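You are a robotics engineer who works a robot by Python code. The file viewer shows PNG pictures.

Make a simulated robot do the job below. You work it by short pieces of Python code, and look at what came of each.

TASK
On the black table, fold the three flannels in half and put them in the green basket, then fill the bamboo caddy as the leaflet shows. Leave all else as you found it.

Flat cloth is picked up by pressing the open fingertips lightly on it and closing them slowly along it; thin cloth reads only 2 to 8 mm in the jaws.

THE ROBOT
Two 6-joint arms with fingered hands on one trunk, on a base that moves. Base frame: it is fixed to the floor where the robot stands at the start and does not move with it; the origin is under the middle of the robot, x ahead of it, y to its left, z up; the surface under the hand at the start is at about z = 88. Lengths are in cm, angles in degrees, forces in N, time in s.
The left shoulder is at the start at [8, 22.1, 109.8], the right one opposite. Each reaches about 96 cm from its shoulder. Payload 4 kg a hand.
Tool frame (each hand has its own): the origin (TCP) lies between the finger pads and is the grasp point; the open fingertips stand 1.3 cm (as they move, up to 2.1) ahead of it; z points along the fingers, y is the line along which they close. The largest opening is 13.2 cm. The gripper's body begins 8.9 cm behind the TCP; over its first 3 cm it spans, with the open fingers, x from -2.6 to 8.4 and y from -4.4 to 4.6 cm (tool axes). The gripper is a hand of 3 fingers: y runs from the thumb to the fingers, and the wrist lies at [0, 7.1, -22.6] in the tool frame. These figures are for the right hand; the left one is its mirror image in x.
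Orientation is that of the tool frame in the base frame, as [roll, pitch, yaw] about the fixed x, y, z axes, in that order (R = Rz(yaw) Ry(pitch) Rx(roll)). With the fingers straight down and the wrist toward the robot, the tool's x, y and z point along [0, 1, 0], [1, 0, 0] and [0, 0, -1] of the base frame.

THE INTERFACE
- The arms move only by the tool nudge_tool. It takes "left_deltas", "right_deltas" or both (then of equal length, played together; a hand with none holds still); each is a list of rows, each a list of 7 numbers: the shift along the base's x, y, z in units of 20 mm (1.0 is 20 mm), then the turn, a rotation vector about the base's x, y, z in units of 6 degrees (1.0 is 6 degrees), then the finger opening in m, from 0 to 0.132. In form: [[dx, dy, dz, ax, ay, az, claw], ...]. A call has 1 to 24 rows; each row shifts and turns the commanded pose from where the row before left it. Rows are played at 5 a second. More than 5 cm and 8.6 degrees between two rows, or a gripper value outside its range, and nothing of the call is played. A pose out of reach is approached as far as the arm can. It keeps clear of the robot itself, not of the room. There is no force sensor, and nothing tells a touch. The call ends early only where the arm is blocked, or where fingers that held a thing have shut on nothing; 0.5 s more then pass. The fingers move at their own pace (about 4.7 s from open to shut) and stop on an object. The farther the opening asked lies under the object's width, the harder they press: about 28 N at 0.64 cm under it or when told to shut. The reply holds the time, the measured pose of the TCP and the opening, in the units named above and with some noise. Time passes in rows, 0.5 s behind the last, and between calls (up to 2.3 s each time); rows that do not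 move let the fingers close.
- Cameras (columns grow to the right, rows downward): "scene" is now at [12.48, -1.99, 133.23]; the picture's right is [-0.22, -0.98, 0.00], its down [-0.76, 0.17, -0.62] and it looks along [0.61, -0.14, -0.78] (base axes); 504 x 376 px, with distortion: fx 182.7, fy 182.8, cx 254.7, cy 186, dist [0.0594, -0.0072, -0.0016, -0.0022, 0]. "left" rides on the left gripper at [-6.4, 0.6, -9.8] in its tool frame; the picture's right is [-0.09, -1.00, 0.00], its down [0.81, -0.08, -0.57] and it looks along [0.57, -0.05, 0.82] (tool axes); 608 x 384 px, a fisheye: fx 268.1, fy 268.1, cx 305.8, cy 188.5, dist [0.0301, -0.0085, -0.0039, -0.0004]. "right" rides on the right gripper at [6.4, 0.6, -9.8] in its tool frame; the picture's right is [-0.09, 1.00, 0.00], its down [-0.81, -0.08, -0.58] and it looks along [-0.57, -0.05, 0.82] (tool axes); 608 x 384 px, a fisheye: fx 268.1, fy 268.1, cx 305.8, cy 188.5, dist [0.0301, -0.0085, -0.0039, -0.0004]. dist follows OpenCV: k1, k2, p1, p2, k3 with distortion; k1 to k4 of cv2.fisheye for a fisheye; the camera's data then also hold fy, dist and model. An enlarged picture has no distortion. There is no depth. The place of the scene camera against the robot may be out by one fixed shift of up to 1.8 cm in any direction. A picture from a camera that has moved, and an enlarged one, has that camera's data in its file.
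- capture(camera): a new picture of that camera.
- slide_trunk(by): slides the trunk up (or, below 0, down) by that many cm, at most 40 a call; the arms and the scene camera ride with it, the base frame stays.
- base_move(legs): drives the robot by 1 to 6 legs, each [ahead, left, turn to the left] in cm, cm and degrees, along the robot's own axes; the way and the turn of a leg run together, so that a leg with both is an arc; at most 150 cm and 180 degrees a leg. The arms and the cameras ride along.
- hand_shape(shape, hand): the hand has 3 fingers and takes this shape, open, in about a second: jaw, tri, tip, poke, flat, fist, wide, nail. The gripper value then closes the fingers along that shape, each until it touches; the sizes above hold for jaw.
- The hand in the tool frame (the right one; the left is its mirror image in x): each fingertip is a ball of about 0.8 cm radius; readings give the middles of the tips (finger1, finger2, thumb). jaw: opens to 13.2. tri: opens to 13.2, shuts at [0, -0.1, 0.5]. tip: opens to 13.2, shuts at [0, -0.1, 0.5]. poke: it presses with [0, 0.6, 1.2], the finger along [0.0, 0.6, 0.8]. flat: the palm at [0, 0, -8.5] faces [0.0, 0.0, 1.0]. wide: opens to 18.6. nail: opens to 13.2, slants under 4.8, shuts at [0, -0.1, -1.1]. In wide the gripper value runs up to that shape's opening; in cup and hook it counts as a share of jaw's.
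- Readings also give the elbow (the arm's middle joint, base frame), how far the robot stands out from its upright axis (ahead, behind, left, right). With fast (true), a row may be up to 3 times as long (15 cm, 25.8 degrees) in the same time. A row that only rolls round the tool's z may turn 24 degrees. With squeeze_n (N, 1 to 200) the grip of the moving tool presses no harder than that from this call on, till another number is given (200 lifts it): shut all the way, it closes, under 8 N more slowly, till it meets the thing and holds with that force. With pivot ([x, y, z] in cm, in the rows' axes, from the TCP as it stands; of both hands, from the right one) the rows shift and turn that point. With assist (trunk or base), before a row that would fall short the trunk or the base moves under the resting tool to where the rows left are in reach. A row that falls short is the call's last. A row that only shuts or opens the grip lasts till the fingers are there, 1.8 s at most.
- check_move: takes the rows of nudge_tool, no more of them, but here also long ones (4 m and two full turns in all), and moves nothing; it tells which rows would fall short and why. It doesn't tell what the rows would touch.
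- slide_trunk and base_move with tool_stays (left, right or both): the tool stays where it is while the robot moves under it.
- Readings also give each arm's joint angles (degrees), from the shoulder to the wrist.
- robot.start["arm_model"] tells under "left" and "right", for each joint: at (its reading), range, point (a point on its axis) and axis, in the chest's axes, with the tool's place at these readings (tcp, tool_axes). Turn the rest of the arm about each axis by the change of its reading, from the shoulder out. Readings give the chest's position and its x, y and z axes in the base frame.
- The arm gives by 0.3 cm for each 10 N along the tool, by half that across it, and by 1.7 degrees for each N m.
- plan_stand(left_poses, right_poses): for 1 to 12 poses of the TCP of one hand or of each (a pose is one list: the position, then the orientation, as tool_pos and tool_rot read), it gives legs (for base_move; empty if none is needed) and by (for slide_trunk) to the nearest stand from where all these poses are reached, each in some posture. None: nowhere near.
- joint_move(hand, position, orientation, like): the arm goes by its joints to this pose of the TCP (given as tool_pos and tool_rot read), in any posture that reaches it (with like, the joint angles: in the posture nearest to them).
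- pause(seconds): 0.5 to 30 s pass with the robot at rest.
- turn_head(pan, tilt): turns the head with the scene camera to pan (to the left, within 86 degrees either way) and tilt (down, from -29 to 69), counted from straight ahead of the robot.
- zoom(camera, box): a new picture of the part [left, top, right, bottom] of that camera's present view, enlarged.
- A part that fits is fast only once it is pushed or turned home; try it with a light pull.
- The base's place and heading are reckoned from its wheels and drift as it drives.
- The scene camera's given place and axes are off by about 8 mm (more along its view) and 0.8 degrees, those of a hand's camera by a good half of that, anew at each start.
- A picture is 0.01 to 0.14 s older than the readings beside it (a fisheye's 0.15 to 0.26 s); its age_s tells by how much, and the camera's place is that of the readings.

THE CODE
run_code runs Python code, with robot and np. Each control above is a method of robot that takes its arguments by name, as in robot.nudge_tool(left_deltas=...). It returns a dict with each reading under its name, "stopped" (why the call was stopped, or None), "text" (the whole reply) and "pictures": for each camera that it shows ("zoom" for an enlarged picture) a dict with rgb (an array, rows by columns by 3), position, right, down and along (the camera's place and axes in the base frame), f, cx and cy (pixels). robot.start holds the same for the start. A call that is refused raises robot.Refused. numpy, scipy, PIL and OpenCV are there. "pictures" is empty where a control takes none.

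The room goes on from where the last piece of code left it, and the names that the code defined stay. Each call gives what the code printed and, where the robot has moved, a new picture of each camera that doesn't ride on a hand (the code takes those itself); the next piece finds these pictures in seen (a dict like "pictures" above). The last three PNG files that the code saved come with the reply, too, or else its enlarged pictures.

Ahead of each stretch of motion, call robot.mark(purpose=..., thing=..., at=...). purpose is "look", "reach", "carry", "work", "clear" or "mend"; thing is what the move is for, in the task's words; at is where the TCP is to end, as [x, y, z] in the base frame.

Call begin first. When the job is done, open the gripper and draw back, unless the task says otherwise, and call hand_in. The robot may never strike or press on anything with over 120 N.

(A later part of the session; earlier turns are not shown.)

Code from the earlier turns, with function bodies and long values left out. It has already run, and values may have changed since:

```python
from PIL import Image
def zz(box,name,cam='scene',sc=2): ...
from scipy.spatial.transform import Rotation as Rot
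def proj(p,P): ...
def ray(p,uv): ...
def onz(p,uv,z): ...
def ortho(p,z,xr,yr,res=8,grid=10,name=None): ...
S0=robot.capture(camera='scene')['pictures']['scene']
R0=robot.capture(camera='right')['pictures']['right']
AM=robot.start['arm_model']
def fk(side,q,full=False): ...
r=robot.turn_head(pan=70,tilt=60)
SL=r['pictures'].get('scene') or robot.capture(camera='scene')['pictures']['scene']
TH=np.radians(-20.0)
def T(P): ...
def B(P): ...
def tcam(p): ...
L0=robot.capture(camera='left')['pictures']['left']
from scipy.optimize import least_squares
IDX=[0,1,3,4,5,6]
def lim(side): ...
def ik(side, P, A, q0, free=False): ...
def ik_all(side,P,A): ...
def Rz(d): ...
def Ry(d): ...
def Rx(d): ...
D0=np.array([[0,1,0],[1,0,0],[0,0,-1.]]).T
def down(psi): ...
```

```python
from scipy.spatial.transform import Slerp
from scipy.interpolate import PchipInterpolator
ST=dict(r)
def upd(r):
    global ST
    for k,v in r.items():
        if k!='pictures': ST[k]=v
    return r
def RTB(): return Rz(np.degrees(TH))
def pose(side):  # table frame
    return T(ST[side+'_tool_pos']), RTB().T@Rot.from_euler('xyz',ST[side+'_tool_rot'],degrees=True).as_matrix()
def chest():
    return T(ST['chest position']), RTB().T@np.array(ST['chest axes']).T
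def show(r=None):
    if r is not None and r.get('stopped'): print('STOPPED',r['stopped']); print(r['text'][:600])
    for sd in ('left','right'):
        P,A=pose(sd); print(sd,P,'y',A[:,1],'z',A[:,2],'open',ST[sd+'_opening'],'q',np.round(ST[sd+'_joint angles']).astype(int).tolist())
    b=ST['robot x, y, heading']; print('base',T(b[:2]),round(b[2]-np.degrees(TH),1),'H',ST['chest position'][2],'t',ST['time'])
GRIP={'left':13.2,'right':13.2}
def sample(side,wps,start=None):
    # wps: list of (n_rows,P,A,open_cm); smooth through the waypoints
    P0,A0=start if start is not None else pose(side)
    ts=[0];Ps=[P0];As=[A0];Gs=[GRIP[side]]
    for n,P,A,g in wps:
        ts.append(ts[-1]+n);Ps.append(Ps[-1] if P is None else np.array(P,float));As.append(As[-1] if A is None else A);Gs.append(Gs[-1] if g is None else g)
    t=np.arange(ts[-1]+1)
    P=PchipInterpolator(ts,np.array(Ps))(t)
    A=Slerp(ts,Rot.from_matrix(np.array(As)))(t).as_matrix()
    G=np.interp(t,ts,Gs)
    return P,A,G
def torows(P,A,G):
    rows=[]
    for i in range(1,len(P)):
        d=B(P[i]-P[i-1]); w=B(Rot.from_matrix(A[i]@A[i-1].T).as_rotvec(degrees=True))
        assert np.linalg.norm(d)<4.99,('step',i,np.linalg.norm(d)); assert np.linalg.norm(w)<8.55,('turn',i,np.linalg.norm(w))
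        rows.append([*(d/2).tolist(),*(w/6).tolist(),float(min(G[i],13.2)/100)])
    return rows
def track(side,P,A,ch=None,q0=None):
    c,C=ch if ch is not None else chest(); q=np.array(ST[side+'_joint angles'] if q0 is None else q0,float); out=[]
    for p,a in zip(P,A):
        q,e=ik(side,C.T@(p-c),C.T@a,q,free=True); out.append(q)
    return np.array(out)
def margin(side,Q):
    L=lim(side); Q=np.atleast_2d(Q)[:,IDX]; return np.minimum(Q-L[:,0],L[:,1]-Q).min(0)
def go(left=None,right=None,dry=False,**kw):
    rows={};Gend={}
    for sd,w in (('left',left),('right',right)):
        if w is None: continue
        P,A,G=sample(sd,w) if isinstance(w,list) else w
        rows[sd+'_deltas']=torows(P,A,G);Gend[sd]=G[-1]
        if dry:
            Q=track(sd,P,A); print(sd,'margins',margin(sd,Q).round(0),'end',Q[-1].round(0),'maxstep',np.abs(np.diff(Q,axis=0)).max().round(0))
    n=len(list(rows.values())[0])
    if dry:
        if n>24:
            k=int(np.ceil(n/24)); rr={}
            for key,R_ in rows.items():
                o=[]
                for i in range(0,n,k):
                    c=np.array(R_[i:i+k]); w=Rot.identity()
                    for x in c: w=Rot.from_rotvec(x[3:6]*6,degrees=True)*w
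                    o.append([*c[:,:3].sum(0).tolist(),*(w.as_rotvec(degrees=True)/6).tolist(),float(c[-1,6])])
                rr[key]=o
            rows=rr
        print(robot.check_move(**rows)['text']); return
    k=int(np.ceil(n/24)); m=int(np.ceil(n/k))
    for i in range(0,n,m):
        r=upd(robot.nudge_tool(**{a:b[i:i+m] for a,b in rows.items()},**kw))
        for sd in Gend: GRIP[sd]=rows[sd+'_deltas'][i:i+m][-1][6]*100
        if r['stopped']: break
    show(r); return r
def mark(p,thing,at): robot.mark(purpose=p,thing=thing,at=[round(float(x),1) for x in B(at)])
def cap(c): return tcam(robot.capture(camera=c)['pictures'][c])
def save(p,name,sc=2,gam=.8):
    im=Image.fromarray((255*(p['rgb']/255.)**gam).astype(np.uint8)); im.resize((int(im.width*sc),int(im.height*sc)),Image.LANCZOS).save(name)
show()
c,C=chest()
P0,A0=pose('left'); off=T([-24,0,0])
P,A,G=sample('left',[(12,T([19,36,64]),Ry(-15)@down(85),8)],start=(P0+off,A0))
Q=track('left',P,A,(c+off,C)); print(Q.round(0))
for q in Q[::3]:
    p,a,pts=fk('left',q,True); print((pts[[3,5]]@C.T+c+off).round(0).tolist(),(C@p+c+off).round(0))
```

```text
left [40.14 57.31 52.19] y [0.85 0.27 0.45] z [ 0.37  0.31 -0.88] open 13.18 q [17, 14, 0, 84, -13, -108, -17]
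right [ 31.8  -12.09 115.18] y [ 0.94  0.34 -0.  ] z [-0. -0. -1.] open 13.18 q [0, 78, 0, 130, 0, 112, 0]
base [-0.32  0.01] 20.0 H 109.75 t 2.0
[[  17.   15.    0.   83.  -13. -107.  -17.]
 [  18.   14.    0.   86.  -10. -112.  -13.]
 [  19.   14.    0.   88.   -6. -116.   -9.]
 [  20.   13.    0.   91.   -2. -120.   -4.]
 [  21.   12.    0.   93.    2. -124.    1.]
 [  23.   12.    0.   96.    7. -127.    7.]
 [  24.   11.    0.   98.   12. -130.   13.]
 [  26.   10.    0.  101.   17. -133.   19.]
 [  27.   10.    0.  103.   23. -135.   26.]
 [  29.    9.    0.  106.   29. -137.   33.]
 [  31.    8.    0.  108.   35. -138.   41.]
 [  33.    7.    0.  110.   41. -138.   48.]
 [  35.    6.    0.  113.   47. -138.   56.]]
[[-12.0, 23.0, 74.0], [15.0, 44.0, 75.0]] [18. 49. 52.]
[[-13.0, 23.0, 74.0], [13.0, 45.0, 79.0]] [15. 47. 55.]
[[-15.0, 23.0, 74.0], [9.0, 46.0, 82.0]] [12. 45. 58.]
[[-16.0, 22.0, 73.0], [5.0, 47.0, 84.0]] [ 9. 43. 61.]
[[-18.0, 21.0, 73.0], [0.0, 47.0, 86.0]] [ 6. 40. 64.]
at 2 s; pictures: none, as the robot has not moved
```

```python
P,A,G=sample('left',[(8,T([18,30,52]),Rz(20)@A0,8)],start=(P0+off,A0))
Q=track('left',P,A,(c+off,C)); print(Q.round(0))
for q in Q[::2]:
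    p,a,pts=fk('left',q,True); print((pts[[3,5]]@C.T+c+off).round(0).tolist(),(C@p+c+off).round(0))
def solve(side,P,A,base,H,q0=None,hd=0):
    C=Rz(hd); c=np.array([base[0]+.6,base[1],H])
    if q0 is None: q0=[0,20,0,80,38,-85,110]
    q,e=ik(side,C.T@(np.array(P,float)-c),C.T@A,q0,free=True)
    pts=fk(side,q,True)[2]@C.T+c
    return q,e,pts
for H in (146,150,154):
  for bu in (-18,-14):
    print('H',H,'bu',bu)
    for z in (88.5,106):
      for side,u,psi in (('left',24,90),('right',43,-90)):
        for dv in (-15,0,15):
            q,e,pts=solve(side,(u,dv,z),down(psi),(bu,0),H)
            print('  ',side,z,dv,q[IDX].round(0),round(e,2),pts[3].round(0))
```

```text
[[  17.   15.    0.   83.  -13. -107.  -17.]
 [  16.   11.    0.   87.  -12. -109.  -13.]
 [  15.    8.    0.   91.  -12. -111.  -10.]
 [  14.    5.    0.   95.  -11. -112.   -6.]
 [  12.    2.    0.   99.  -10. -114.   -2.]
 [  11.   -1.    0.  102.   -9. -114.    2.]
 [   9.   -4.    0.  105.   -8. -115.    7.]
 [   7.   -7.    0.  108.   -7. -116.   11.]
 [   5.   -9.    0.  110.   -6. -116.   16.]]
[[-12.0, 23.0, 74.0], [15.0, 44.0, 75.0]] [18. 49. 52.]
[[-15.0, 21.0, 73.0], [13.0, 40.0, 75.0]] [15. 45. 52.]
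[[-18.0, 18.0, 72.0], [11.0, 36.0, 75.0]] [12. 42. 52.]
[[-21.0, 16.0, 72.0], [9.0, 33.0, 75.0]] [ 9. 38. 52.]
[[-25.0, 14.0, 72.0], [6.0, 29.0, 75.0]] [ 7. 34. 52.]
H 146 bu -18
   left 88.5 -15 [-42.  11.  88.  30. -72. 129.] 0.0 [ -2.  15. 110.]
   left 88.5 0 [-24.  -2. 103.  36. -83. 115.] 0.0 [ -7.  21. 108.]
   left 88.5 15 [  0.  -7. 108.  41. -98.  97.] 0.0 [-10.  22. 108.]
   right 88.5 -15 [ -0.  23.  70.  40. -92.  92.] 0.0 [  9. -22. 113.]
   right 88.5 0 [-16.  27.  63.  39. -80. 103.] 0.0 [ 10. -16. 114.]
   right 88.5 15 [-30.  41.  40.  38. -64. 108.] 0.0 [ 14.  -9. 120.]
   left 106 -15 [-42.  18. 108.  29. -96. 143.] 0.0 [  2.  12. 112.]
   left 106 0 [ -24.    7.  123.   38. -107.  133.] 0.0 [ -2.  19. 109.]
   left 106 15 [   0.    3.  129.   48. -120.  120.] 0.0 [ -4.  22. 109.]
   right 106 -15 [  -0.   28.   91.   44. -112.  110.] 0.0 [ 11. -22. 115.]
   right 106 0 [ -16.   31.   86.   39. -102.  120.] 0.0 [ 12. -16. 116.]
   right 106 15 [-30.  41.  70.  34. -88. 126.] 0.0 [ 14.  -9. 120.]
H 146 bu -14
   left 88.5 -15 [-45.   6.  93.  29. -71. 133.] 0.0 [ -0.  17. 109.]
   left 88.5 0 [-27.  -8. 108.  35. -82. 118.] 0.0 [ -7.  23. 108.]
   left 88.5 15 [  0. -13. 113.  40. -98.  97.] 0.0 [-10.  22. 109.]
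   right 88.5 -15 [ -0.  16.  80.  40. -95.  94.] 0.0 [  9. -22. 111.]
   right 88.5 0 [-17.  20.  74.  38. -83. 106.] 0.0 [ 10. -17. 112.]
   right 88.5 15 [-32.  32.  55.  36. -68. 114.] 0.0 [ 14. -10. 116.]
   left 106 -15 [-45.  14. 114.  27. -96. 146.] 0.0 [  3.  13. 111.]
   left 106 0 [ -27.    2.  129.   37. -107.  136.] 0.0 [ -1.  20. 109.]
   left 106 15 [   0.   -3.  135.   49. -121.  120.] 0.0 [ -4.  22. 108.]
   right 106 -15 [  -0.   23.  101.   45. -115.  113.] 0.0 [ 12. -22. 113.]
   right 106 0 [ -17.   26.   95.   39. -104.  123.] 0.0 [ 13. -16. 114.]
   right 106 15 [-32.  35.  80.  33. -91. 130.] 0.0 [ 15.  -9. 118.]
H 150 bu -18
   left 88.5 -15 [-42.  11.  81.  32. -66. 125.] 0.0 [ -2.  15. 114.]
   left 88.5 0 [-24.  -2.  96.  37. -78. 111.] 0.0 [ -7.  21. 112.]
   left 88.5 15 [  0.  -7. 101.  40. -93.  93.] 0.0 [-10.  22. 112.]
   right 88.5 -15 [ -0.  24.  61.  40. -87.  87.] 0.0 [  9. -22. 117.]
   right 88.5 0 [-16.  28.  54.  40. -74.  98.] 0.0 [ 11. -16. 119.]
   right 88.5 15 [-30.  51.  13.  46. -52.  94.] 0.0 [ 18.  -6. 129.]
   left 106 -15 [-42.  15. 105.  29. -91. 140.] 0.0 [  0.  13. 115.]
   left 106 0 [ -24.    4.  120.   37. -102.  129.] 0.0 [ -4.  20. 113.]
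   left 106 15 [   0.   -1.  125.   45. -115.  114.] 0.0 [ -6.  22. 112.]
   right 106 -15 [  -0.   26.   88.   43. -108.  106.] 0.0 [ 10. -22. 118.]
   right 106 0 [-16.  29.  83.  39. -97. 116.] 0.0 [ 11. -16. 119.]
   right 106 15 [-30.  39.  66.  34. -84. 122.] 0.0 [ 13.  -9. 123.]
H 150 bu -14
   left 88.5 -15 [-45.   6.  87.  30. -65. 129.] 0.0 [ -0.  17. 113.]
   left 88.5 0 [-27.  -8. 102.  36. -76. 114.] 0.0 [ -7.  23. 112.]
   left 88.5 15 [  0. -13. 107.  40. -93.  92.] 0.0 [-10.  22. 113.]
   right 88.5 -15 [ -0.  17.  72.  40. -89.  90.] 0.0 [  9. -22. 115.]
   right 88.5 0 [-17.  21.  66.  39. -77. 102.] 0.0 [ 11. -17. 116.]
   right 88.5 15 [-32.  34.  45.  39. -62. 108.] 0.0 [ 15.  -9. 121.]
   left 106 -15 [-45.  11. 110.  27. -90. 143.] 0.0 [  2.  14. 114.]
   left 106 0 [ -27.   -2.  126.   36. -101.  131.] 0.0 [ -3.  21. 112.]
   left 106 15 [   0.   -7.  131.   46. -116.  114.] 0.0 [ -6.  22. 112.]
   right 106 -15 [  -0.   20.   97.   43. -111.  108.] 0.0 [ 11. -22. 116.]
   right 106 0 [-17.  23.  92.  38. -99. 119.] 0.0 [ 12. -17. 117.]
   right 106 15 [-32.  33.  76.  33. -86. 127.] 0.0 [ 14. -10. 121.]
H 154 bu -18
   left 88.5 -15 [-42.  12.  73.  34. -60. 121.] 0.0 [ -1.  14. 118.]
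   left 88.5 0 [-24.  -2.  89.  38. -73. 107.] 0.0 [ -7.  21. 116.]
   left 88.5 15 [  0.  -6.  94.  40. -88.  88.] 0.0 [-10.  22. 116.]
   right 88.5 -15 [ -0.  26.  51.  41. -80.  82.] 0.0 [ 10. -22. 122.]
   right 88.5 0 [-16.  32.  42.  42. -68.  92.] 0.0 [ 12. -16. 124.]
   right 88.5 15 [-30.  48.  12.  49. -46.  89.] 1.71 [ 17.  -7. 132.]
   left 106 -15 [-42.  13. 100.  29. -85. 137.] 0.0 [ -1.  14. 118.]
   left 106 0 [-24.   1. 115.  36. -96. 125.] 0.0 [ -5.  20. 117.]
   left 106 15 [   0.   -4.  121.   43. -110.  108.] 0.0 [ -8.  22. 116.]
   right 106 -15 [  -0.   24.   84.   41. -104.  102.] 0.0 [  9. -22. 121.]
   right 106 0 [-16.  28.  78.  38. -93. 112.] 0.0 [ 10. -16. 123.]
   right 106 15 [-30.  38.  60.  35. -79. 119.] 0.0 [ 13.  -9. 127.]
H 154 bu -14
   left 88.5 -15 [-45.   7.  79.  32. -59. 125.] 0.0 [  0.  16. 117.]
   left 88.5 0 [-27.  -7.  94.  37. -71. 110.] 0.0 [ -6.  22. 116.]
   left 88.5 15 [  0. -12.  99.  40. -88.  88.] 0.0 [-10.  22. 117.]
   right 88.5 -15 [ -0.  18.  64.  40. -84.  85.] 0.0 [ 10. -22. 120.]
   right 88.5 0 [-17.  23.  57.  41. -71.  97.] 0.0 [ 12. -17. 121.]
   right 88.5 15 [-32.  40.  26.  44. -52.  98.] 0.0 [ 18.  -8. 128.]
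   left 106 -15 [-45.   9. 106.  27. -85. 140.] 0.0 [  1.  15. 118.]
   left 106 0 [-27.  -4. 121.  35. -95. 127.] 0.0 [ -5.  22. 116.]
   left 106 15 [   0.  -10.  127.   43. -110.  108.] 0.0 [ -8.  22. 116.]
   right 106 -15 [  -0.   18.   93.   42. -106.  104.] 0.0 [ 10. -22. 120.]
   right 106 0 [-17.  22.  88.  38. -94. 116.] 0.0 [ 11. -17. 121.]
   right 106 15 [-32.  32.  72.  34. -81. 123.] 0.0 [ 14. -10. 124.]
at 2 s; pictures: none, as the robot has not moved
```

```python
mark('reach','white flannel',T([18,36,52]))
r=upd(robot.base_move(legs=[[-27,0,0]])); show(r)
P0,A0=pose('left')
if not r['stopped']:
    w=[(6,T([18,36,52.2]),Rz(10)@A0,7)]
    go(left=w,dry=True)
    r=go(left=w)
r=upd(robot.turn_head(pan=-20,tilt=55))
save(cap('left'),'a.png',1.5); save(cap('right'),'b.png',1.5)
```

```text
left [15.54 48.02 52.16] y [0.85 0.27 0.45] z [ 0.37  0.31 -0.88] open 13.18 q [17, 14, 0, 83, -13, -108, -17]
right [  6.96 -21.32 115.22] y [ 0.94  0.34 -0.  ] z [-0. -0. -1.] open 13.18 q [0, 78, 0, 130, 0, 112, 0]
base [-25.13  -8.83] 19.8 H 109.74 t 4.5
left margins [ 90.  61.  40. 151.   1. 155.] end [  16.   -5.    0.  107.  -11. -114.   -6.] maxstep 5.0
every row is in reach
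left fingertips at the last pose, as now bent (base frame): [[25.0, 35.8, 55.0], [24.5, 38.1, 55.4], [11.5, 35.2, 48.6]]
left [ 4.58 40.03 52.27] y [0.79 0.41 0.45] z [ 0.31  0.37 -0.88] open 6.79 q [16, -5, 0, 107, -11, -114, -6]
right [  6.96 -21.34 115.22] y [ 0.94  0.34 -0.  ] z [-0. -0. -1.] open 13.18 q [0, 78, 0, 130, 0, 112, 0]
base [-25.12  -8.82] 19.8 H 109.75 t 6.5
at 9 s; pictures: scene, a.png, b.png
```

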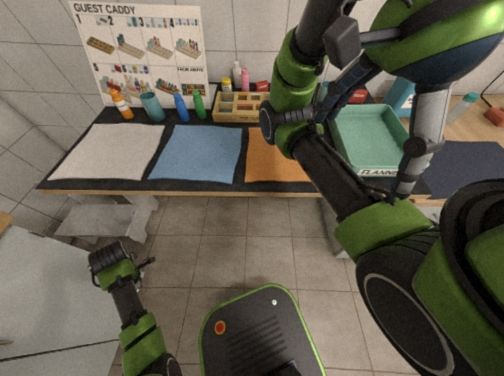

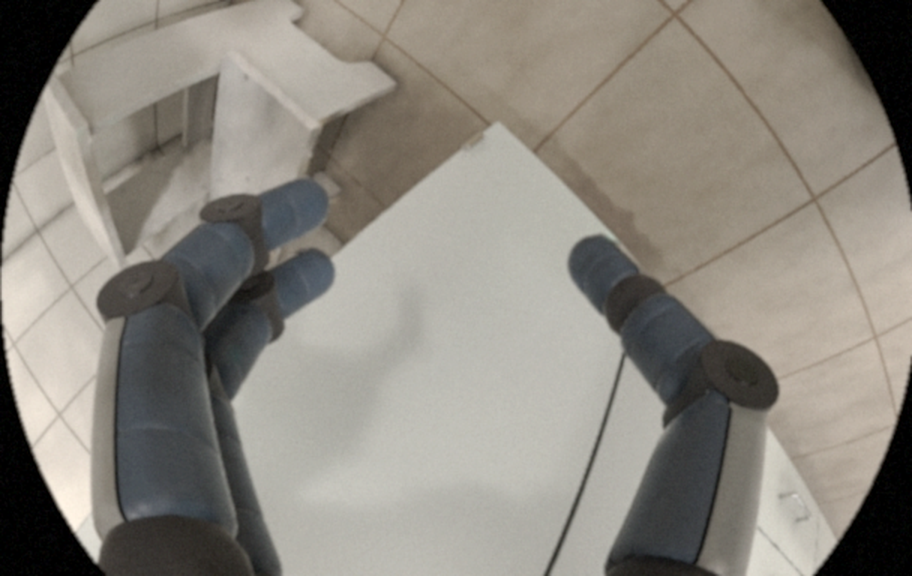

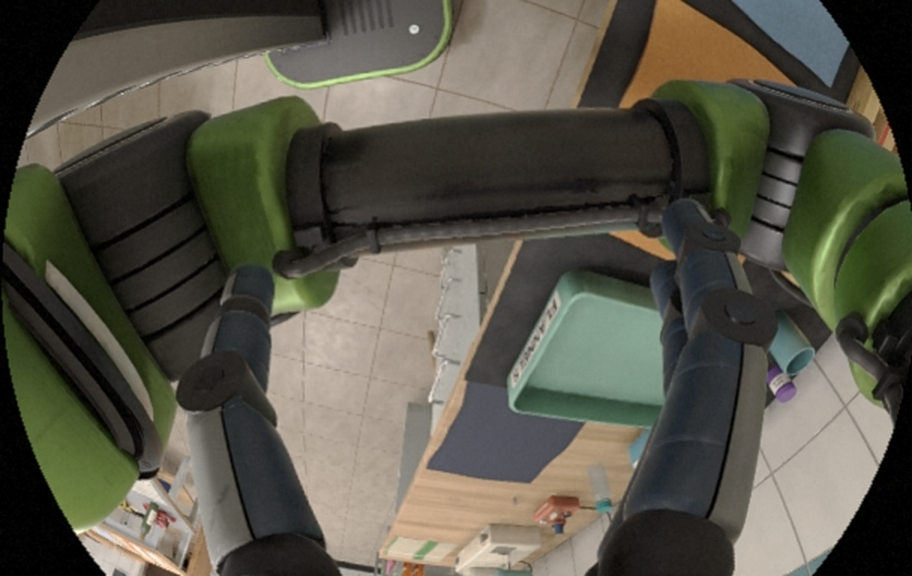

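```python
def Z(box,name=None,cam='scene',sc=2):
    p=tcam(robot.zoom(camera=cam,box=[float(b) for b in box])['pictures']['zoom'])
    if name: save(p,name,sc)
    return p
S1=cap('scene')
print(onz(S1,[[337,258],[346,258],[320,200]],0))
Z1a=Z([100,65,215,150],'a.png'); Z1b=Z([200,55,290,122],'b.png'); Z1c=Z([320,75,450,185],'c.png')
mark('reach','white flannel',[4.6,40,92])
r=upd(robot.slide_trunk(by=40)); show(r)
```

```text
[[ 19.53 -64.76   0.  ]
 [ 19.62 -70.84   0.  ]
 [ 65.53 -62.95   0.  ]]
left [ 4.65 39.98 92.15] y [0.79 0.41 0.45] z [ 0.31  0.37 -0.88] open 6.88 q [16, -6, 0, 107, -11, -114, -6]
right [  7.   -21.28 155.1 ] y [ 0.94  0.34 -0.  ] z [-0. -0. -1.] open 13.18 q [0, 78, 0, 130, 0, 112, 0]
base [-25.12  -8.82] 19.8 H 149.77 t 13.9
at 14 s; pictures: scene, a.png, b.png, c.png
```

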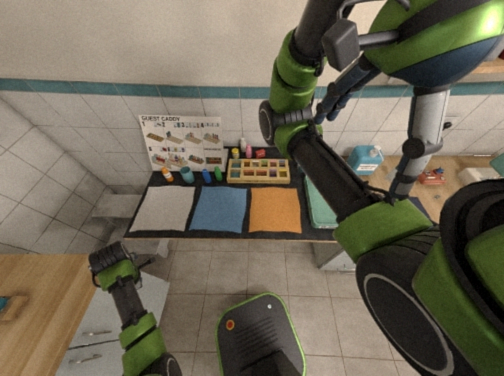

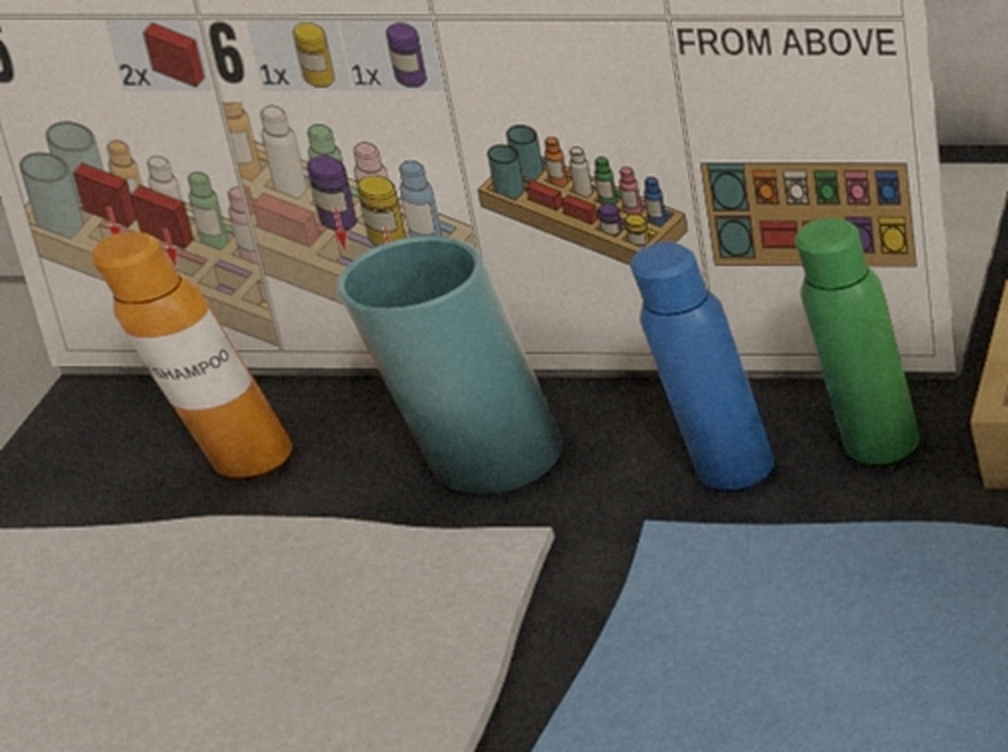

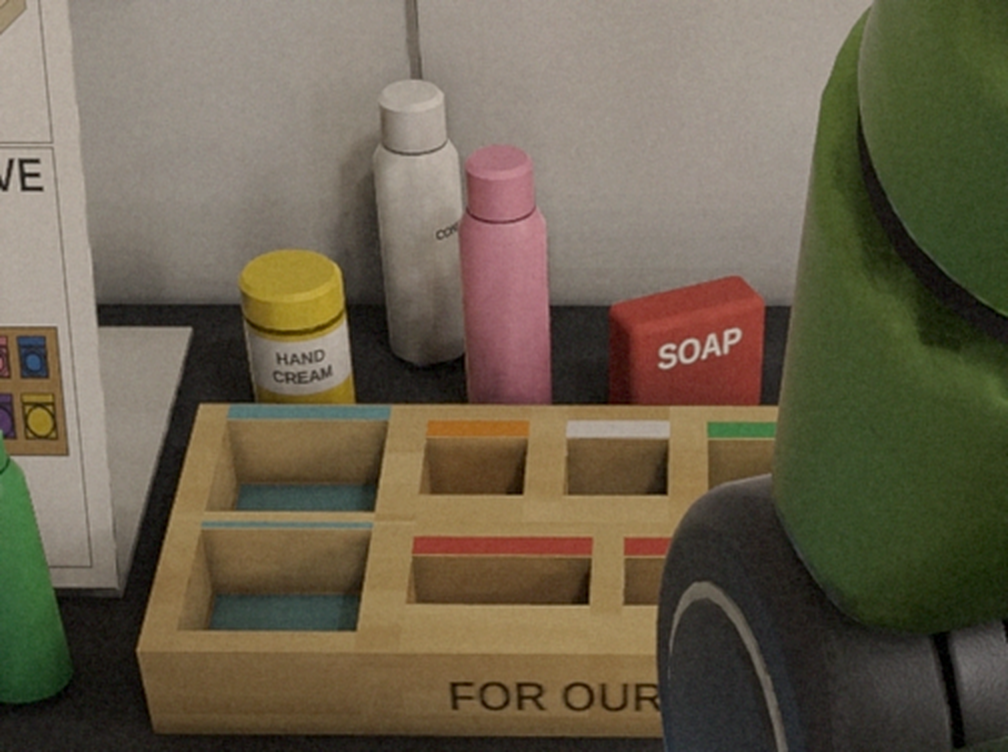

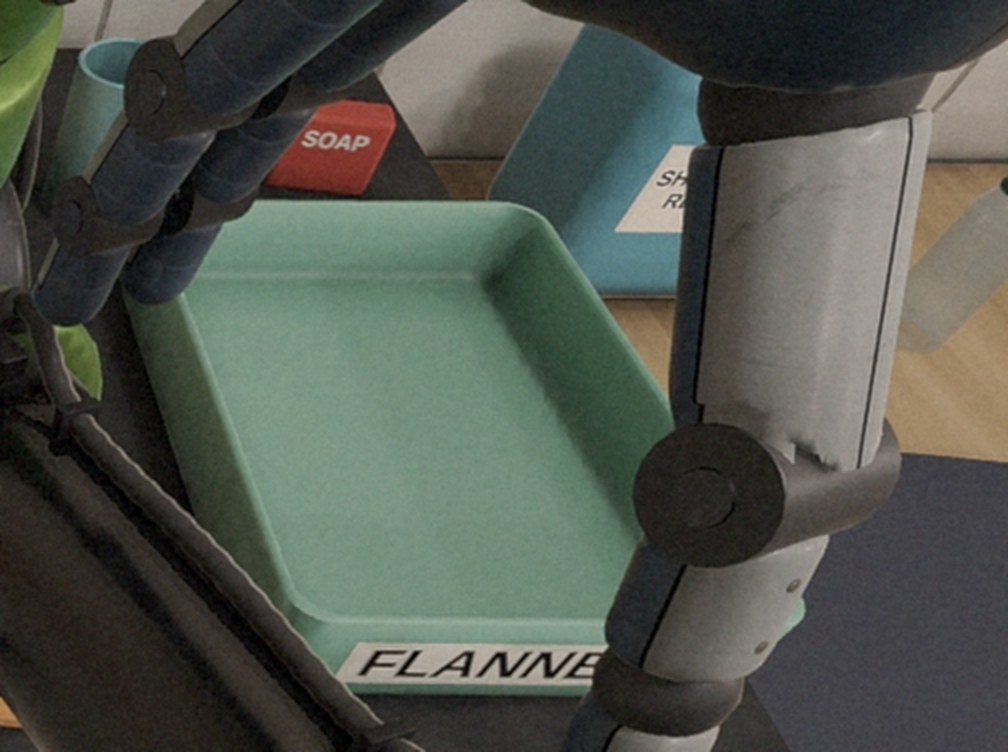

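```python
S2=cap('scene')
Z2a=Z([120,150,260,254]); Z2b=Z([215,130,325,212],'b.png'); Z2c=Z([180,150,320,254]); Z2d=Z([140,140,230,207])
ortho(S2,88,(-60,90),(-90,100),res=5,name='a.png')
print(onz(S2,[[218,330],[283,300],[305,360]],25))
for bu in (-20,-16):
  print('bu',bu)
  for dv in (-20,-10,0,10,20,30):
    o=[]
    for side,u,psi in (('left',24,90),('right',43,-90)):
      for z in (88.5,105):
            q,e,pts=solve(side,(u,dv,z),down(psi),(bu,0),149.8,hd=20)
            o.append(q[[3,5,6]].round(0).astype(int).tolist()+([round(e,1)] if e>.1 else []))
    print(dv,o)
```

```text
[[-18.98  14.59  25.  ]
 [ -3.81 -27.41  25.  ]
 [-32.14 -37.31  25.  ]]
bu -20
-20 [[47, -58, 116], [77, -82, 133], [73, -97, 82], [97, -117, 100]]
-10 [[67, -69, 113], [91, -91, 129], [75, -90, 91], [99, -110, 109]]
0 [[78, -78, 107], [101, -99, 123], [72, -81, 100], [96, -102, 117]]
10 [[83, -87, 98], [106, -107, 115], [64, -72, 107], [89, -94, 123]]
20 [[84, -95, 88], [106, -115, 107], [47, -62, 110], [76, -85, 127]]
30 [[79, -102, 77], [102, -122, 97], [12, -42, 103, np.float64(1.3)], [57, -74, 129]]
bu -16
-20 [[58, -60, 122], [85, -83, 137], [82, -99, 82], [105, -119, 102]]
-10 [[75, -69, 117], [99, -92, 132], [84, -91, 93], [107, -111, 111]]
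0 [[86, -78, 109], [108, -100, 125], [81, -82, 102], [104, -103, 119]]
10 [[91, -87, 99], [113, -108, 117], [73, -74, 110], [97, -95, 126]]
20 [[91, -96, 88], [114, -116, 108], [59, -64, 116], [85, -87, 131]]
30 [[87, -105, 77], [110, -124, 97], [29, -49, 114], [67, -77, 134]]
at 14 s; pictures: b.png, a.png
```

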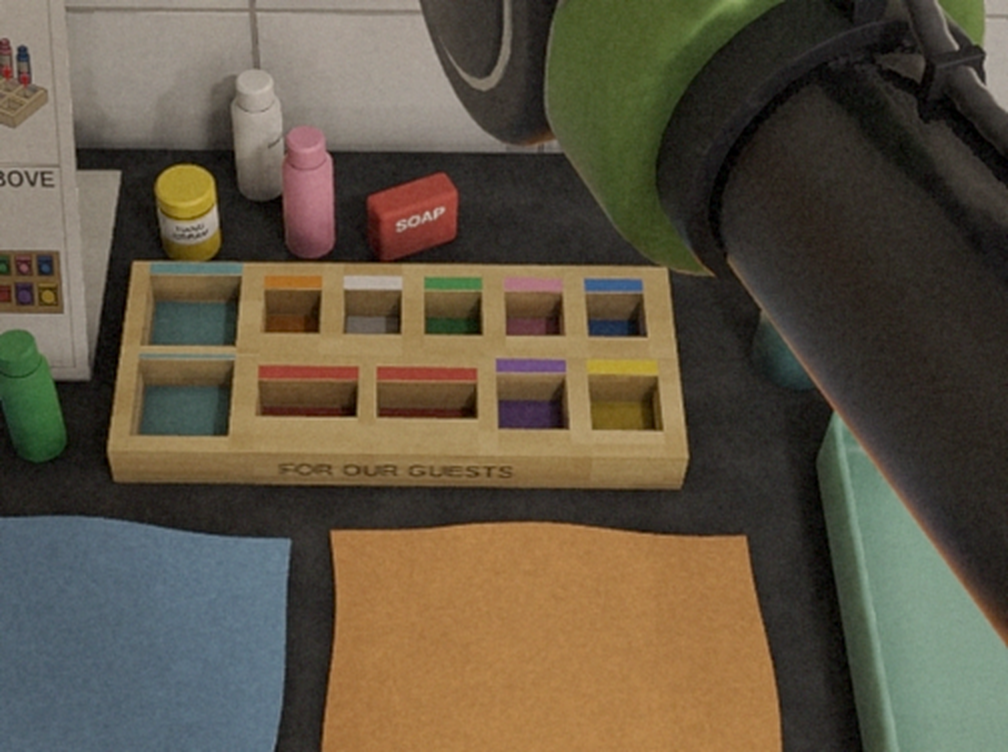

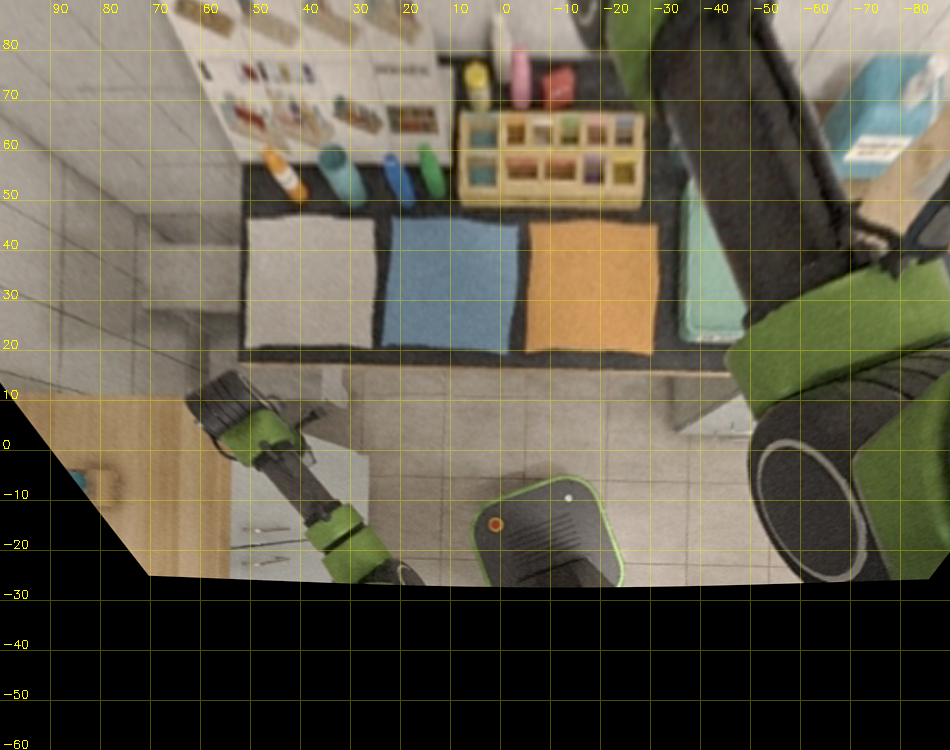

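```python
c,C=chest()
Pr=np.array([34,2,104.]);Ar=down(-90)
qs=ik_all('right',C.T@(Pr-c),C.T@Ar); print([q.round(0) for q in qs])
q0=np.array(ST['right_joint angles'])
for q1 in qs:
    print('--')
    for s in np.linspace(0,1,9):
        q=q0+(q1-q0)*s; p,a,pts=fk('right',q,True); p=C@p+c
        a0=pose('right')[0]; d=Pr-a0; d/=np.linalg.norm(d); dev=np.linalg.norm(np.cross(p-a0,d))
        print(p.round(0),round(dev),(C@pts[5]+c).round(0))
w=[(12,[15,3,104],down(90),5.5)]
go(left=w,dry=True)
```

```text
[array([ -7.,  20.,   0.,  95.,  35., -93., 126.]), array([  -7.,   20.,    0.,   95., -145.,   93.,  -54.])]
--
[  7. -21. 155.] 0 [ 13. -19. 178.]
[  2. -27. 162.] 3 [ 19. -17. 175.]
[  6. -30. 173.] 8 [ 24. -14. 171.]
[ 20. -27. 182.] 24 [ 28. -12. 166.]
[ 38. -18. 181.] 40 [ 32.  -9. 159.]
[ 53.  -6. 167.] 47 [ 34.  -7. 152.]
[ 58.   3. 144.] 41 [ 36.  -6. 144.]
[ 50.   6. 120.] 23 [ 36.  -5. 135.]
[ 34.   2. 104.] 0 [ 34.  -5. 127.]
--
[  7. -21. 155.] 0 [ 13. -19. 178.]
[  6. -14. 155.] 7 [ 19. -17. 175.]
[  8.  -7. 155.] 13 [ 24. -14. 171.]
[ 12.   1. 153.] 19 [ 28. -12. 166.]
[ 19.   7. 148.] 23 [ 32.  -9. 159.]
[ 25.  10. 140.] 23 [ 34.  -7. 152.]
[ 30.  11. 128.] 19 [ 36.  -6. 144.]
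[ 34.   8. 116.] 11 [ 36.  -5. 135.]
[ 34.   2. 104.] 0 [ 34.  -5. 127.]
left margins [ 81.  61.  34. 122. -14.  58.] end [ -26.    7.    0.  112.   42. -108.  114.] maxstep 12.0
left hand would fall short: row 1, 2, 3, 4, 5, 6, 7, 8, 9, 10, 11, 12 (row 1: joint 5 at its end (1 is at the shoulder); short by 2.3 cm and 4.0 degrees; another posture of the arm reaches the last pose; with assist the robot looks for a place from which the rows are in reach)
left fingertips at the last pose, as now bent (base frame): [[17.6, 1.2, 103.7], [15.4, 2.1, 103.7], [13.6, -6.4, 103.8]]
at 14 s; pictures: scene
```

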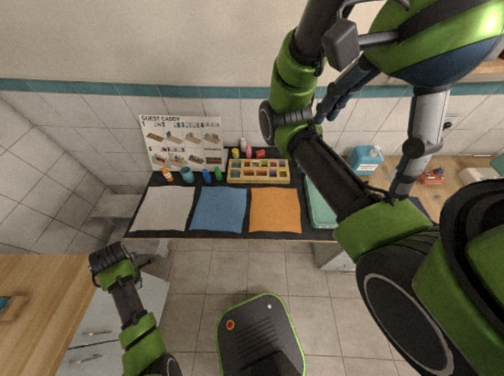

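```python
def jm(side,P,A,like=None):
    kw={} if like is None else dict(like=[float(x) for x in like])
    r=upd(robot.joint_move(hand=side,position=[float(x) for x in B(P)],orientation=Rot.from_matrix(RTB()@A).as_euler('xyz',degrees=True).tolist(),**kw)); show(r); return r
mark('reach','white flannel',Pr)
try: r=jm('right',Pr,Ar,qs[0])
except robot.Refused as e: print('refused',e)
```

```text
left [ 4.64 40.02 92.26] y [0.79 0.41 0.45] z [ 0.31  0.37 -0.88] open 6.88 q [16, -6, 0, 107, -11, -114, -6]
right [ 34.     2.04 103.99] y [ 0. -1.  0.] z [ 0. -0. -1.] open 13.18 q [-7, 20, 0, 95, 35, -93, 126]
base [-25.12  -8.82] 19.8 H 149.77 t 22.1
at 22 s; pictures: scene
```

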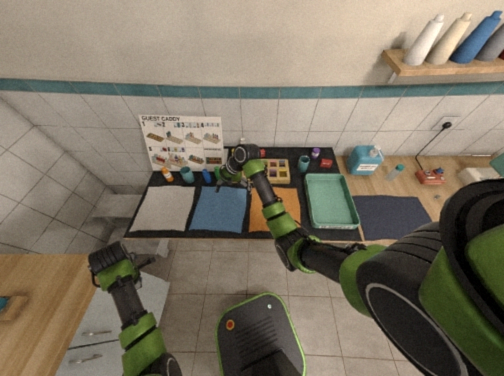

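```python
S3=cap('scene'); R3=cap('right')
Z3a=Z([270,138,400,235],'a.png'); save(R3,'b.png',1.7)
Z3b=Z([125,165,235,247],'c.png')
```

```text
at 22 s; pictures: a.png, b.png, c.png
```

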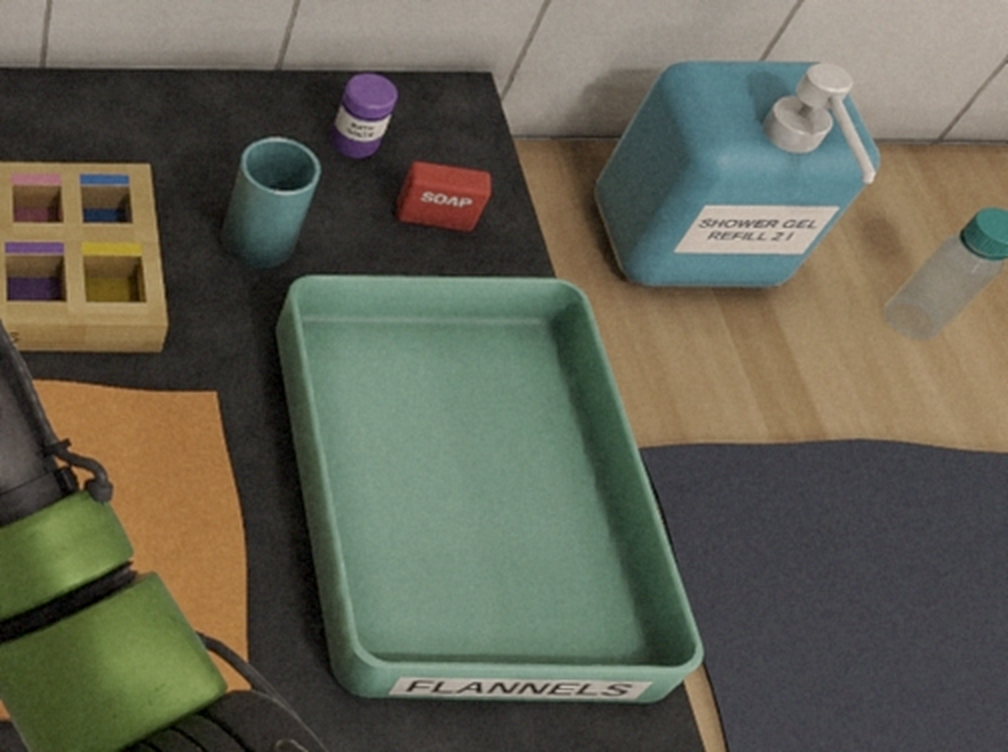

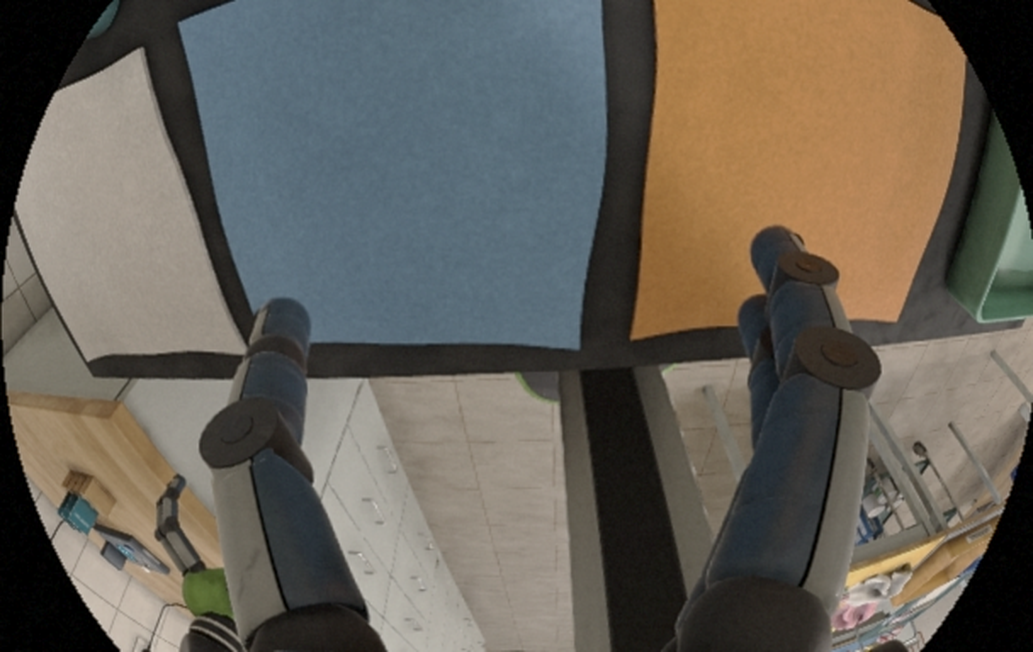

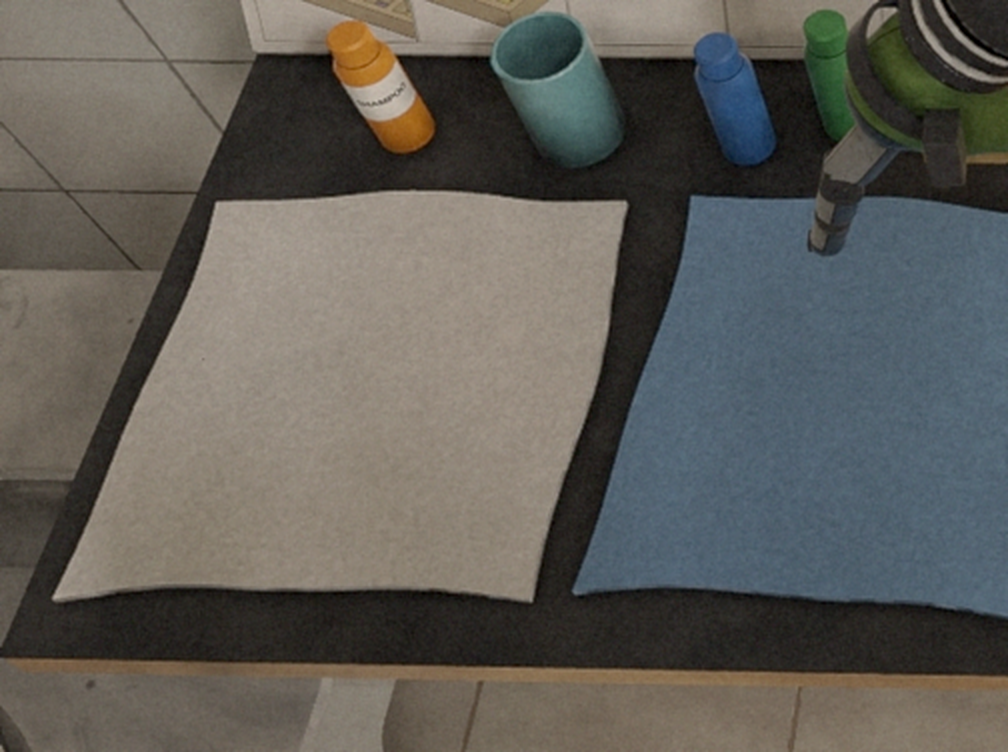

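```python
def px(uv,sc): return (np.array(uv,float)+.5)/sc-.5
def tri(obs):
    Aa=np.zeros((3,3));b=np.zeros(3);L=[]
    for p,uv,sc in obs:
        d=ray(p,px(uv,sc))[0]; M=np.eye(3)-np.outer(d,d); Aa+=M;b+=M@p['position'];L.append((M,p['position']))
    X=np.linalg.solve(Aa,b); return X,np.array([np.linalg.norm(M@(X-o)) for M,o in L])
def oz(p,uv,z,sc=2): return onz(p,px(uv,sc),z)
S0t=tcam(S0);R0t=tcam(R0)
print('blue FL',tri([(Z3b,(692,196),2),(R3,(178,24),1.7),(Z1a,(645,521),2),(S0t,(519,467),2.5)]))
print('white FR',tri([(Z3b,(627,201),2),(R3,(142,48),1.7),(Z1a,(554,528),2),(S0t,(487,465),2.5)]))
print('blue NR',tri([(R3,(580,349),1.7),(S0t,(692,751),2.5)]))
print('or NL',tri([(R3,(631,340),1.7),(S0t,(738,752),2.5)]))
print('white NL',tri([(Z3b,(53,599),2),(R3,(87,361),1.7),(S0t,(110,658),2.5)]))
print(oz(R3,[(178,24),(142,48),(580,349),(631,340),(87,361),(897,321),(246,354)],88.3,1.7))
print(oz(Z3b,[(216,202),(627,201),(53,599),(533,600),(692,196),(573,594),(140,400),(597,400)],88.3))
print('basket bottom',oz(Z3a,[(360,697),(660,700),(278,330),(333,660)],88))
for h in (92,93,94,95): print(h,oz(Z3a,[(420,277),(295,345),(345,600),(605,335),(682,590),(500,667)],h).round(1).tolist(), oz(R0t,[(215,240),(290,204),(378,245),(290,294)],h,1).round(1).tolist())
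```

```text
blue FL (array([46.02, 21.53, 88.33]), array([0.23, 0.2 , 0.2 , 0.35]))
white FR (array([45.84, 25.47, 88.07]), array([0.18, 0.15, 0.2 , 0.31]))
blue NR (array([18.56, -1.34, 86.97]), array([0.23, 0.23]))
or NL (array([19.  , -5.25, 86.93]), array([0.21, 0.21]))
white NL (array([20.53, 51.52, 87.22]), array([0.4 , 0.24, 0.59]))
[[ 46.22  21.64  88.3 ]
 [ 45.87  25.1   88.3 ]
 [ 19.66  -0.98  88.3 ]
 [ 20.1   -4.69  88.3 ]
 [ 21.61  49.38  88.3 ]
 [ 19.41 -29.98  88.3 ]
 [ 21.31  25.64  88.3 ]]
[[45.63 50.16 88.3 ]
 [45.69 25.19 88.3 ]
 [20.41 50.5  88.3 ]
 [20.33 25.42 88.3 ]
 [46.05 21.3  88.3 ]
 [20.65 23.4  88.3 ]
 [32.1  50.05 88.3 ]
 [32.07 24.37 88.3 ]]
basket bottom [[ 21.59 -37.32  88.  ]
 [ 21.37 -56.06  88.  ]
 [ 50.23 -36.66  88.  ]
 [ 24.07 -36.07  88.  ]]
92 [[52.0, -46.4, 92.0], [45.9, -36.3, 92.0], [26.3, -36.2, 92.0], [46.8, -58.3, 92.0], [27.0, -57.4, 92.0], [21.9, -44.8, 92.0]] [[22.8, -43.8, 92.0], [34.3, -31.8, 92.0], [52.1, -37.2, 92.0], [39.9, -57.1, 92.0]]
93 [[51.2, -45.9, 93.0], [45.2, -35.9, 93.0], [25.8, -35.9, 93.0], [46.1, -57.7, 93.0], [26.5, -56.8, 93.0], [21.4, -44.3, 93.0]] [[23.0, -42.7, 93.0], [34.2, -31.0, 93.0], [51.4, -36.2, 93.0], [39.6, -55.5, 93.0]]
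94 [[50.4, -45.4, 94.0], [44.5, -35.6, 94.0], [25.3, -35.5, 94.0], [45.3, -57.0, 94.0], [26.0, -56.2, 94.0], [21.0, -43.8, 94.0]] [[23.2, -41.5, 94.0], [34.1, -30.2, 94.0], [50.7, -35.3, 94.0], [39.3, -54.0, 94.0]]
95 [[49.6, -44.9, 95.0], [43.8, -35.2, 95.0], [24.9, -35.2, 95.0], [44.6, -56.4, 95.0], [25.5, -55.6, 95.0], [20.6, -43.4, 95.0]] [[23.4, -40.4, 95.0], [33.9, -29.4, 95.0], [50.1, -34.3, 95.0], [39.0, -52.4, 95.0]]
at 22 s; pictures: none, as the robot has not moved
```

```python
def jpath(side,q1,n,g=None,q0=None,via=None):
    c,C=chest(); q0=np.array(ST[side+'_joint angles'] if q0 is None else q0,float)
    s=np.linspace(0,1,n+1); 
    Q=q0+(np.array(q1)-q0)*s[:,None]
    if via is not None: Q=Q+np.sin(np.pi*s)[:,None]*np.array(via)
    PA=[fk(side,q) for q in Q]; P=np.array([C@p+c for p,a in PA]); A=np.array([C@a for p,a in PA])
    P0,A0=pose(side); P=P+(P0-P[0])*(1-s[:,None]); 
    w=Rot.from_matrix(A0@A[0].T).as_rotvec(); A=np.array([Rot.from_rotvec(w*(1-t)).as_matrix()@a for t,a in zip(s,A)])
    return P,A,np.linspace(GRIP[side],GRIP[side] if g is None else g,n+1)
c,C=chest()
ql,e=ik('left',C.T@(np.array([15,2,103.])-c),C.T@down(90),[-26,7,0,112,42,-108,114]);print(ql,e)
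pl=jpath('left',ql,14,5.0,via=[0,0,0,0,0,2,0])
print(pl[0].round(1))
pr=sample('right',[(14,[34,2,103],None,5.0)])
go(left=pl,right=pr,dry=True)
```

```text
[ -27.39    6.61    0.    111.13   41.65 -106.38  113.9 ] 9.20279103180338e-11
[[  4.6  40.   92.3]
 [  7.2  39.   93.1]
 [  9.6  37.6  94. ]
 [ 11.8  36.   94.8]
 [ 13.7  34.   95.5]
 [ 15.3  31.7  96.3]
 [ 16.7  29.1  96.9]
 [ 17.7  26.3  97.5]
 [ 18.4  23.2  98.1]
 [ 18.7  20.   98.7]
 [ 18.7  16.5  99.4]
 [ 18.4  12.9 100.1]
 [ 17.6   9.3 100.9]
 [ 16.5   5.6 101.9]
 [ 15.    2.  103. ]]
left margins [ 80.  61.  36. 122.   1.  58.] end [ -27.    7.    0.  111.   42. -106.  114.] maxstep 9.0
right margins [100.  86.  53. 129.  22.  46.] end [ -7.  20.   0.  93.  35. -92. 125.] maxstep 0.0
every row is in reach
left fingertips at the last pose, as now bent (base frame): [[17.2, 0.3, 102.6], [15.0, 1.1, 102.6], [13.2, -7.4, 102.7]]
right fingertips at the last pose, as now bent (base frame): [[31.2, -17.1, 102.5], [29.0, -16.3, 102.5], [35.2, -2.7, 102.6]]
at 22 s; pictures: scene
```

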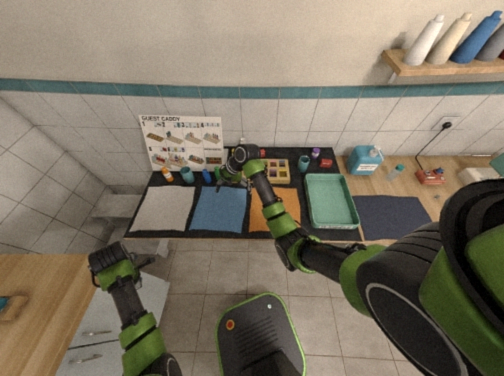

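```python
def base_to(u,v,hd=None,**kw):
    b=ST['robot x, y, heading']; p=T(b[:2]); h=b[2]-np.degrees(TH)
    d=np.array([u,v])-p; dh=0 if hd is None else hd-h
    if abs(dh)<1e-6: leg=Rz(-h)[:2,:2]@d
    else:
        a=np.radians(dh); M=np.array([[np.sin(a),-(1-np.cos(a))],[1-np.cos(a),np.sin(a)]])/a
        leg=np.linalg.solve(M,Rz(-h)[:2,:2]@d)
    r=upd(robot.base_move(legs=[[float(leg[0]),float(leg[1]),float(dh)]],**kw)); show(r); return r
mark('reach','white flannel',[23,37.7,103])
r=go(left=pl,right=pr)
L4=cap('left');R4=cap('right');S4=cap('scene')
if not r['stopped']: r=base_to(-18,20)
L5=cap('left');R5=cap('right');S5=cap('scene')
save(L5,'a.png',1.7);save(R5,'b.png',1.7)
```

```text
left [ 14.92   1.97 103.09] y [-0.  1. -0.] z [-0. -0. -1.] open 5.01 q [-28, 6, 0, 112, 42, -106, 114]
right [ 34.02   2.   103.01] y [ 0. -1.  0.] z [ 0. -0. -1.] open 4.99 q [-7, 19, 0, 94, 35, -92, 125]
base [-25.12  -8.82] 19.8 H 149.77 t 26.2
left [ 21.9   29.77 103.09] y [ 0.  1. -0.] z [-0. -0. -1.] open 5.01 q [-28, 6, 0, 112, 42, -106, 114]
right [ 40.98  29.7  103.  ] y [-0. -1.  0.] z [-0. -0. -1.] open 4.99 q [-7, 19, 0, 94, 35, -92, 125]
base [-17.89  18.72] 19.7 H 149.77 t 29.1
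at 29 s; pictures: scene, a.png, b.png
```

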